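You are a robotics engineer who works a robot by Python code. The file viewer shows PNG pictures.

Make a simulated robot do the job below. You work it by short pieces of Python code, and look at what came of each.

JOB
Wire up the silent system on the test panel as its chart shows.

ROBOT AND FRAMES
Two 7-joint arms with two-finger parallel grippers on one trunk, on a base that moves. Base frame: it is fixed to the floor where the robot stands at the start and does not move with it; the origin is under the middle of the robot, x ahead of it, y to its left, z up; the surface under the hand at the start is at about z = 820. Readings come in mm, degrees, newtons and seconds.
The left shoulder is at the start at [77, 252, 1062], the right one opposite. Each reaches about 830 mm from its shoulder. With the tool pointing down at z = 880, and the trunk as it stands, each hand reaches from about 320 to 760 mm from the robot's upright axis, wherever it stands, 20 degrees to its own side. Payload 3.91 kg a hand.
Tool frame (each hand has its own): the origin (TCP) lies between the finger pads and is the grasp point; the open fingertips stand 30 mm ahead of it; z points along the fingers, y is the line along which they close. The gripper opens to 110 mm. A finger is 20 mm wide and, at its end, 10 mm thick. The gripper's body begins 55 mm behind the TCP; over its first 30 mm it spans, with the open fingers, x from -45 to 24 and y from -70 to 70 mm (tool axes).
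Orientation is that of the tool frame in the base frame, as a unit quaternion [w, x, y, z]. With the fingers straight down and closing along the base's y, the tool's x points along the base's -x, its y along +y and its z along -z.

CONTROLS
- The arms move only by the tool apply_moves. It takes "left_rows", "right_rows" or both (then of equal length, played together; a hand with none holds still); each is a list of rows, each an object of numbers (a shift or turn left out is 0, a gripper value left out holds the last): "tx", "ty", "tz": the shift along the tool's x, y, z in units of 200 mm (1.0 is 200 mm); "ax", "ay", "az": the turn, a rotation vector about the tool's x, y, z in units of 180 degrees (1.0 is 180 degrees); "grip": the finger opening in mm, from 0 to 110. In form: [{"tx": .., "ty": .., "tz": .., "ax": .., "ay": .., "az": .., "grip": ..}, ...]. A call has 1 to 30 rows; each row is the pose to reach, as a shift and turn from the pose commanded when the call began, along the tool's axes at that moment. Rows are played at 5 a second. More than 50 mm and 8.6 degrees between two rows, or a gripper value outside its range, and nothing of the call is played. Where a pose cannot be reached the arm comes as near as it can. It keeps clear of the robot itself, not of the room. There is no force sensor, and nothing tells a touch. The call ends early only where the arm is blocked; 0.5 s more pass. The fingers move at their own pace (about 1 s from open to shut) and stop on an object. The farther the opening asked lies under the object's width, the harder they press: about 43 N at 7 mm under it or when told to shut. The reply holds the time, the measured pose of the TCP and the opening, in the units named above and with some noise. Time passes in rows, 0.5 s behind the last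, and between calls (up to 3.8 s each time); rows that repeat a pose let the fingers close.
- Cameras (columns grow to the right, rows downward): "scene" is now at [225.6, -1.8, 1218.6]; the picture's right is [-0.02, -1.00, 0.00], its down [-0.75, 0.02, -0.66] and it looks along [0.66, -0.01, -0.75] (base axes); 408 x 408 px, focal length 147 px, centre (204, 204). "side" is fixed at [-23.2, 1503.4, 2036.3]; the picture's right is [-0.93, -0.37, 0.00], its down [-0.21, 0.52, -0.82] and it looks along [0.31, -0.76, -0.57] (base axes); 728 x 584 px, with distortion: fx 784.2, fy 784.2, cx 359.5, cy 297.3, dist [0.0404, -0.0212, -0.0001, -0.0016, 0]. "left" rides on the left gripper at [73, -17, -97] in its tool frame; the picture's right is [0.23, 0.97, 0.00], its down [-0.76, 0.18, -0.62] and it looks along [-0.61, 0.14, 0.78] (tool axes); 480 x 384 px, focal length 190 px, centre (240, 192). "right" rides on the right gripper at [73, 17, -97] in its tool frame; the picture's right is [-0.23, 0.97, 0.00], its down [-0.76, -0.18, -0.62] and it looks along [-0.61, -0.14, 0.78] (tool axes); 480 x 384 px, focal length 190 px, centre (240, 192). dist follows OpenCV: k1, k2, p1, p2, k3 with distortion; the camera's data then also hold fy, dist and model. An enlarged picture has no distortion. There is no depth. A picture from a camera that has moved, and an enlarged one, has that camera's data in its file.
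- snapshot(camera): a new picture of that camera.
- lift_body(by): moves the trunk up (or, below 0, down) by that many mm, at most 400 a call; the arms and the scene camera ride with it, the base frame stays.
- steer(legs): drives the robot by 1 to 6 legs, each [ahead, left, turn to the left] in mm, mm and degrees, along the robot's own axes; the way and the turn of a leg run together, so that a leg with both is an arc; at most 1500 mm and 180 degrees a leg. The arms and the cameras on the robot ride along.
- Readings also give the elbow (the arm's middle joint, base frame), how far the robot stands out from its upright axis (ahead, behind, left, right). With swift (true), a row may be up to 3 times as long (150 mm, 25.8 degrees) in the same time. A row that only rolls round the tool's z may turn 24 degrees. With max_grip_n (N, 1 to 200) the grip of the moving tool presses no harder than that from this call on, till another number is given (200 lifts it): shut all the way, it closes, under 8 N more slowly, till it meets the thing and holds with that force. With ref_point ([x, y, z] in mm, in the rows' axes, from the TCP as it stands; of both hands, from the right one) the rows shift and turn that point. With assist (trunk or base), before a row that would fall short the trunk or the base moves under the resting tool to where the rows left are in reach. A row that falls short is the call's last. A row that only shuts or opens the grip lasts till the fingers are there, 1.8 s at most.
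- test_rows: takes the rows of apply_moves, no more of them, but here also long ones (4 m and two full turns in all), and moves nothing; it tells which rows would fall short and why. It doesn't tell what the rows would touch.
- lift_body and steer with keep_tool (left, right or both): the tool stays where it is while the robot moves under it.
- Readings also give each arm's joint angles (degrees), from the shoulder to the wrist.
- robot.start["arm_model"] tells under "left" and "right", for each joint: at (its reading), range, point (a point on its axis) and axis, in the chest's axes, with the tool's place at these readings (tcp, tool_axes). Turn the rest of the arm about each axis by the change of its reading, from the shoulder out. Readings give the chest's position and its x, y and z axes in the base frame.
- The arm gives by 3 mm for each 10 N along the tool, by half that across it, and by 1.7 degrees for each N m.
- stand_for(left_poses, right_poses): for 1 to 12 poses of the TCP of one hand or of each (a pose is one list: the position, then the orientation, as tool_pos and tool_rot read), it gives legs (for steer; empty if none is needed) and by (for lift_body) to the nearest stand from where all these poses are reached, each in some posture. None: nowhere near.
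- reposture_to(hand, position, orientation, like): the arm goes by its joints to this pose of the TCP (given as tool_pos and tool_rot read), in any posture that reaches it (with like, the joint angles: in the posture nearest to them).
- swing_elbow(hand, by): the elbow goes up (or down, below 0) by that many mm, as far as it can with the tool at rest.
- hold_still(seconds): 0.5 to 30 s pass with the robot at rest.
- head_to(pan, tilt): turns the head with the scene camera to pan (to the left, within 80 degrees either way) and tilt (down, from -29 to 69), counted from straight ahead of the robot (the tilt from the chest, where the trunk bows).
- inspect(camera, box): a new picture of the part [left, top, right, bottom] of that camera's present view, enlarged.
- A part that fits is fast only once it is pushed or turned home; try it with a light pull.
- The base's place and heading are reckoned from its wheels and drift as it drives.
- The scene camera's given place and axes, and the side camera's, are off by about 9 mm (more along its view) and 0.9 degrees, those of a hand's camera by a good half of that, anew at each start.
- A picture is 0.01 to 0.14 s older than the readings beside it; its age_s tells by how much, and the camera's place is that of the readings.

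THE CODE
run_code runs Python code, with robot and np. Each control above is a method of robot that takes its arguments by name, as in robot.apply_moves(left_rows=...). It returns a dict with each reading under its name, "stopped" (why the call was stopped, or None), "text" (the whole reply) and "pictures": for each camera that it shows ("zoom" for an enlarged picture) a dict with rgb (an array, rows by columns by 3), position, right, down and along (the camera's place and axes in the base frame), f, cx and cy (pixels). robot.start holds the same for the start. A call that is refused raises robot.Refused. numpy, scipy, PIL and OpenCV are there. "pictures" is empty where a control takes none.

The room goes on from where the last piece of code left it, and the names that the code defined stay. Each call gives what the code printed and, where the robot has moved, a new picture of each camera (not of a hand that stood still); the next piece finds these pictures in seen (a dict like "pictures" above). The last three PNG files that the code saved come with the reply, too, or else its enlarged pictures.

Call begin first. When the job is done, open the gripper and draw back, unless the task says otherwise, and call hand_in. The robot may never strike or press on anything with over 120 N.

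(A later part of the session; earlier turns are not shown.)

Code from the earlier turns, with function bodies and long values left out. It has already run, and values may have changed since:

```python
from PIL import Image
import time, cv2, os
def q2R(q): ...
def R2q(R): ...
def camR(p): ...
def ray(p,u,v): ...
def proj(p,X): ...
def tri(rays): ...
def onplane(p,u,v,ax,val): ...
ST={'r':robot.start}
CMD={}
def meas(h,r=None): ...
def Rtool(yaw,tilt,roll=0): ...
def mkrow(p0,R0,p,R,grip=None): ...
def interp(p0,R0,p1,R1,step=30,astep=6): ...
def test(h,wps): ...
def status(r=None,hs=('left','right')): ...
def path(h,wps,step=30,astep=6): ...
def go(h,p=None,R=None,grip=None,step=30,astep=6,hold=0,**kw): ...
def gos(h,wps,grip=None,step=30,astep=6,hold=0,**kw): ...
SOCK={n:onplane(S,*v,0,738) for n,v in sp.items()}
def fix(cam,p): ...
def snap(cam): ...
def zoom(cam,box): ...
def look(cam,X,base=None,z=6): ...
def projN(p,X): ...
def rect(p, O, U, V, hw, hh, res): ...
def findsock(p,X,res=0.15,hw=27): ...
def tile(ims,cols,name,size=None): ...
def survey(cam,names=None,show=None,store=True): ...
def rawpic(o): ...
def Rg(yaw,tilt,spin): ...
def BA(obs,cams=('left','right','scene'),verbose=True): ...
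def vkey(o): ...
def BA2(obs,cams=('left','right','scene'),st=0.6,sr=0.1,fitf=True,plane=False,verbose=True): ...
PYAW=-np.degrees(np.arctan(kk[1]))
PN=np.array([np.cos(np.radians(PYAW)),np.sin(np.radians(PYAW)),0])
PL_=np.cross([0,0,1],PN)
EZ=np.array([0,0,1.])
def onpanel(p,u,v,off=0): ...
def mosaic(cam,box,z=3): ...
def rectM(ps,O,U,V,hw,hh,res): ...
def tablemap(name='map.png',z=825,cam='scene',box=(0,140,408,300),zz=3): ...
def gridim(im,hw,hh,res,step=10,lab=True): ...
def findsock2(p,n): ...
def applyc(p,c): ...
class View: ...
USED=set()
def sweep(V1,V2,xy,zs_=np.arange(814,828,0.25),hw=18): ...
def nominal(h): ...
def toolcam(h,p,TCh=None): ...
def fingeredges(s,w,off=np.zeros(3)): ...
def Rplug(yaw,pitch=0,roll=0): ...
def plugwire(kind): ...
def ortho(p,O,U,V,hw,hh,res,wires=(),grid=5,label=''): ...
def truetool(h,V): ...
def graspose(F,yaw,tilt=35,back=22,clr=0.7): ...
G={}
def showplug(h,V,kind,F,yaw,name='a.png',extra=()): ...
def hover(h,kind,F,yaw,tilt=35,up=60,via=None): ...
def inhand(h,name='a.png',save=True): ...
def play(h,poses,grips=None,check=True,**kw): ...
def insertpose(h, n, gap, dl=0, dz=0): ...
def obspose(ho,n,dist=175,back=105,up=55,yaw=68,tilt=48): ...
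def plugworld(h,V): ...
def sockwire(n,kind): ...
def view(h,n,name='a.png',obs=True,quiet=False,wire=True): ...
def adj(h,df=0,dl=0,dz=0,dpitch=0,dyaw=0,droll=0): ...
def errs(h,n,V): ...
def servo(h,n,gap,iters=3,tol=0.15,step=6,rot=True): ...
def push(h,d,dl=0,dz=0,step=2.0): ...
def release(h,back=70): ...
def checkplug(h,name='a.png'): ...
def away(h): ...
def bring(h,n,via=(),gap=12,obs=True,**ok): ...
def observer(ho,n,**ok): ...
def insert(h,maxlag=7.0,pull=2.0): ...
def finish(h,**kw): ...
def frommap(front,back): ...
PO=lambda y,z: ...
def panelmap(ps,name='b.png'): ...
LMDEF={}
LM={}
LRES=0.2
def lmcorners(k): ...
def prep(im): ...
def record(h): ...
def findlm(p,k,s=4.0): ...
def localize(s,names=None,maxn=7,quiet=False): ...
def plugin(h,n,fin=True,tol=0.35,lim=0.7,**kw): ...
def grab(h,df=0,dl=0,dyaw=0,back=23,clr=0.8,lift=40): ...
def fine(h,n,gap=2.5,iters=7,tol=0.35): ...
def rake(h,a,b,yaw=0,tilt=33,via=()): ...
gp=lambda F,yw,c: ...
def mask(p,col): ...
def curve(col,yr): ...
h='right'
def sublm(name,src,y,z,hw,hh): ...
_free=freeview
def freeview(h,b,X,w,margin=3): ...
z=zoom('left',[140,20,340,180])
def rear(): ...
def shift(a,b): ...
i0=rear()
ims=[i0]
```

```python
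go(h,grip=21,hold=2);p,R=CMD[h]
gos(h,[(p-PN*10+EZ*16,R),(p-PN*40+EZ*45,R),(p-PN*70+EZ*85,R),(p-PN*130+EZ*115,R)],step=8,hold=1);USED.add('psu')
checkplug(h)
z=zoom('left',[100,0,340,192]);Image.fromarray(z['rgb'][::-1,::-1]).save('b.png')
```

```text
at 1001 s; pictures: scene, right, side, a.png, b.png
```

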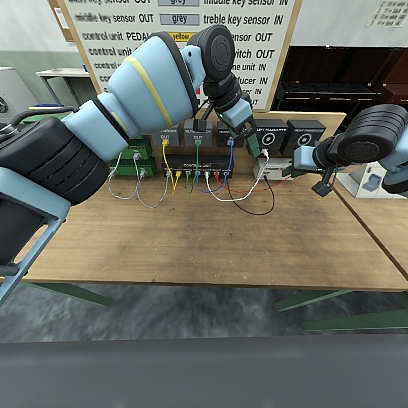

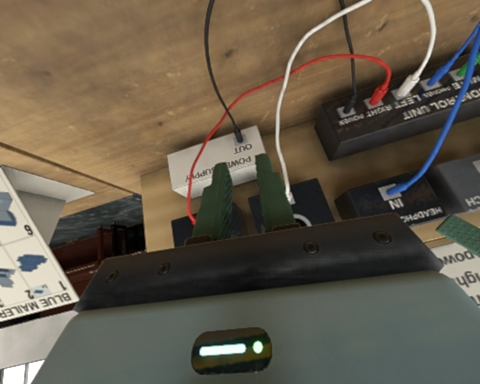

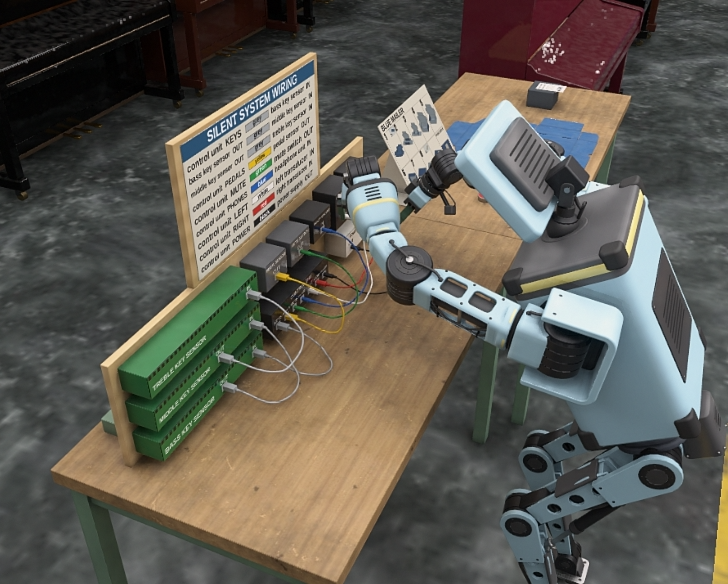

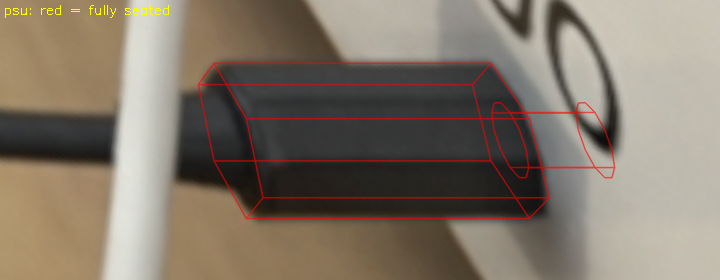

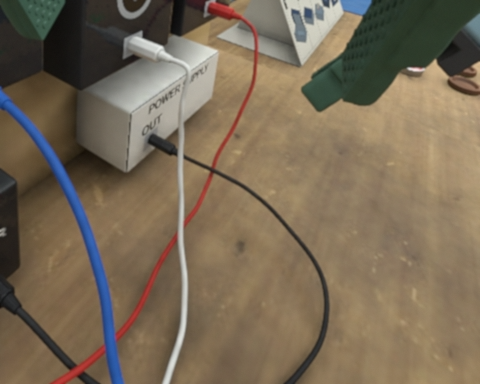

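```python
KIND=dict(KEYS='grey',bIN='grey',bOUT='grey',mIN='grey',mOUT='grey',tIN='grey',PEDALS='yellow',pedal='yellow',MUTE='green',mute='green',PHONES='blue',head='blue',LEFT='white',ltr='white',RIGHT='red',rtr='red',POWER='black',psu='black')
def chk(cam,names):
    V=View(cam,quiet=True);out=[]
    for n in names:
        z=V.look(SOCK[n]-PN*15,60);W=SOCK[n]+plugwire(KIND[n])@Rplug(PYAW).T
        W=W[((W-SOCK[n])@PN).max(1)<0.01]
        out.append(ortho(z,SOCK[n]-PN*15,PN,-EZ,26,13,0.15,[(W,(255,0,255))],grid=0,label=n))
    return out
away('right')
ims=chk('left',['ltr','rtr','psu','POWER'])
go('left',[600,60,1100],Rtool(-65,33),hold=2);ims+=chk('left',['head','RIGHT','LEFT'])
go('left',[600,190,1100],Rtool(-65,33),hold=2);ims+=chk('left',['mute','PHONES','MUTE'])
go('left',[600,300,1120],Rtool(-65,33),hold=2);ims+=chk('left',['pedal','PEDALS','KEYS'])
go('left',[560,500,1120],Rtool(-55,33),hold=2);ims+=chk('left',['tIN','mIN','bIN'])
go('left',[560,580,1080],Rtool(-55,33),hold=2);ims+=chk('left',['mOUT','bOUT'])
tile(ims,4,'a.png')
go('left',[430,400,1100],Rtool(0,20),grip=110,hold=2);go('right',[430,-400,1100],Rtool(0,20),grip=110,hold=4)
ST['r']=robot.hold_still(seconds=3)
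Image.fromarray(zoom('side',[160,45,340,290])['rgb']).save('b.png')
VS=View('scene',quiet=True);panelmap([applyc(p,VS.c) for p in mosaic('scene',(10,100,340,200),5)],'c.png');status()
```

```text
left pos [ 427.8  399.1 1099.6] err [-2.2 -0.9 -0.4] rot err [-0.02  0.08  0.11] grip 109.8 q [113, 76, -44, 119, 94, -110, 42] elb [178, 565, 1098]
right pos [ 429.7 -400.6 1101.7] err [-0.3 -0.6  1.7] rot err [-0.25 -0.04  0.07] grip 109.5 q [135, 78, -70, 119, 96, -104, 41] elb [161, -572, 1125]
t 1017.2 base [2.5, -2.4, -0.0] chest [55.2, -0.1, 1100.4] stopped None
at 1017 s; pictures: scene, right, left, side, a.png, b.png, c.png
```

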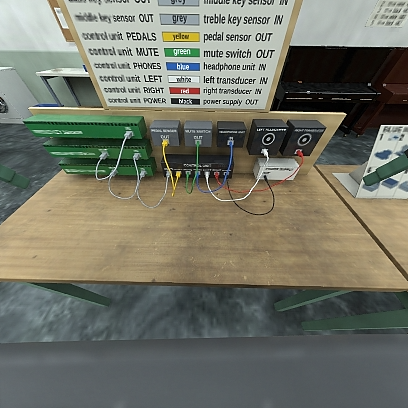

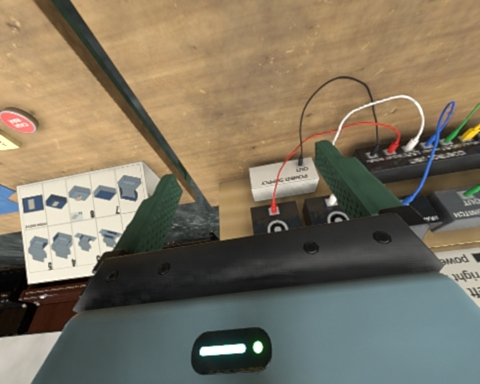

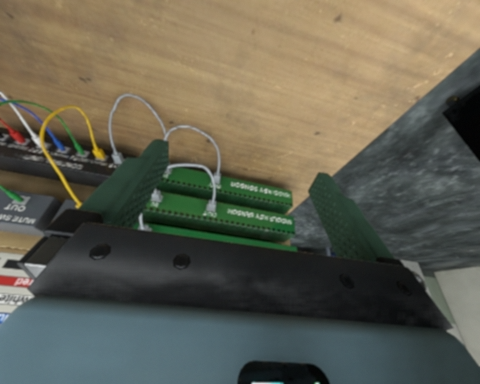

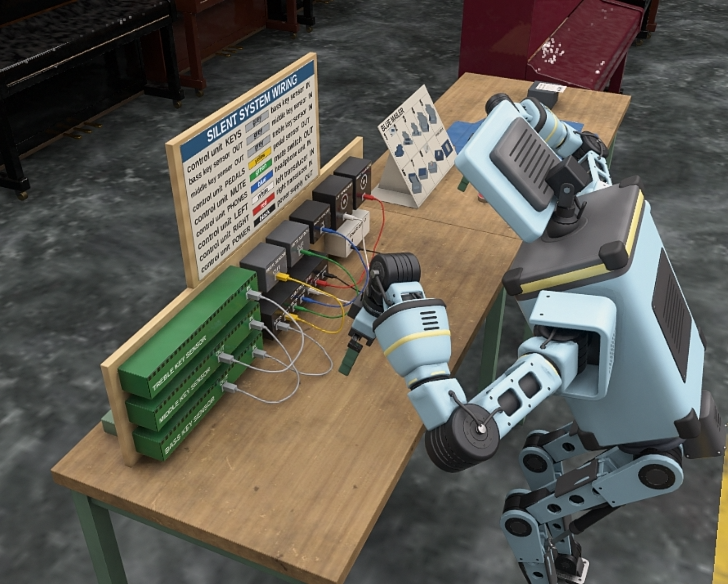

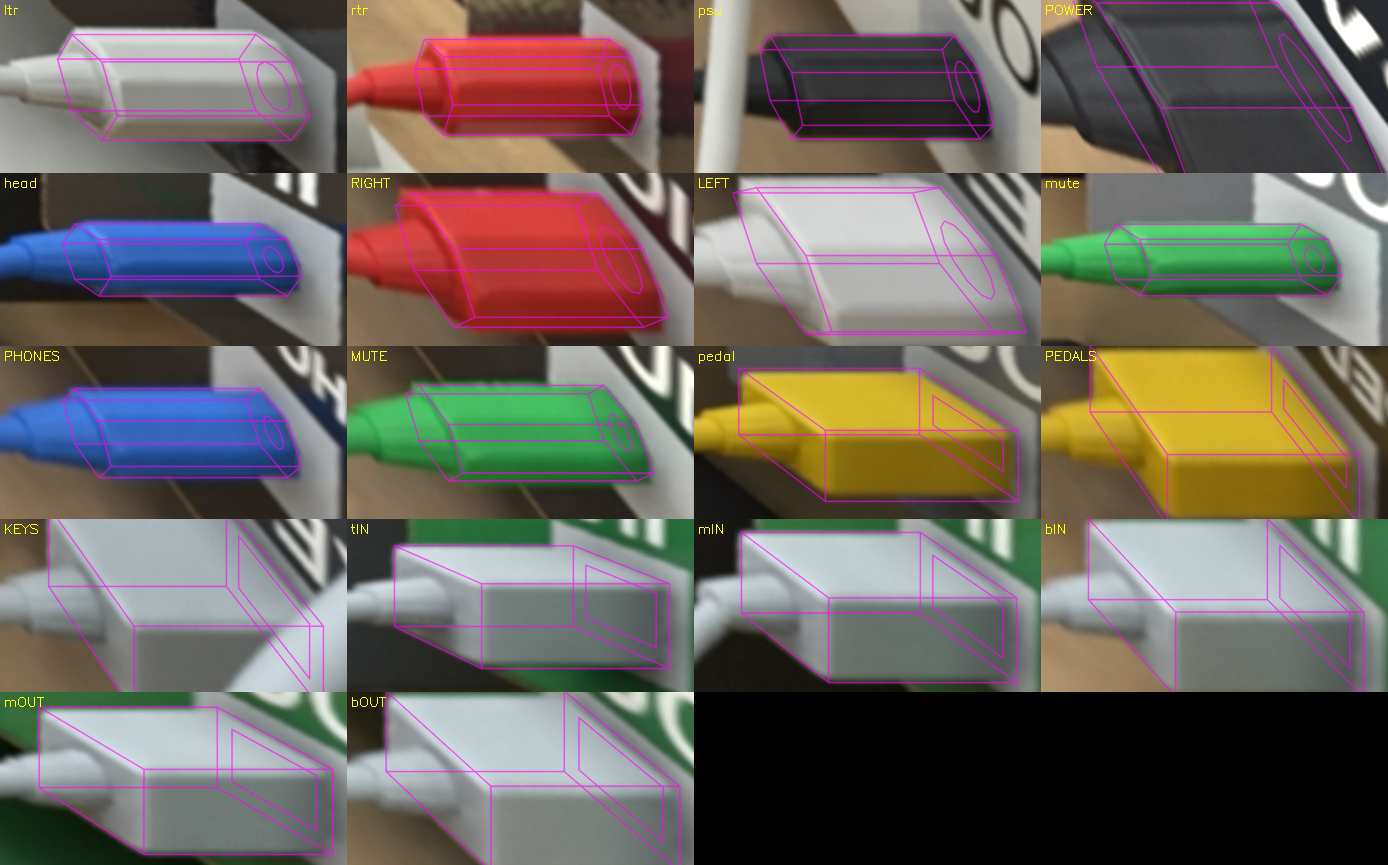

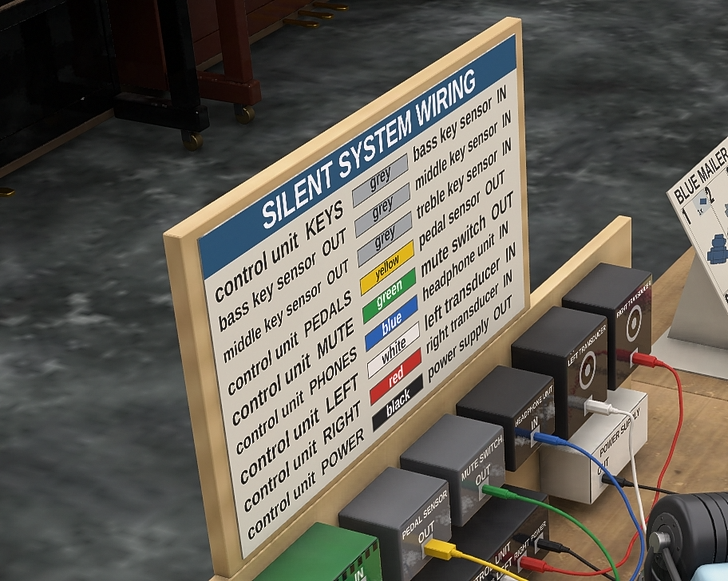

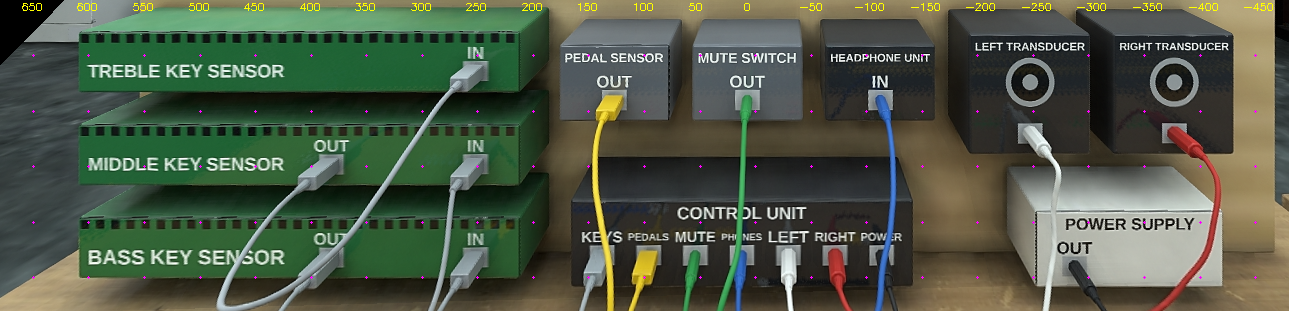

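Request:
hand_in()

```text
Handed in.
```

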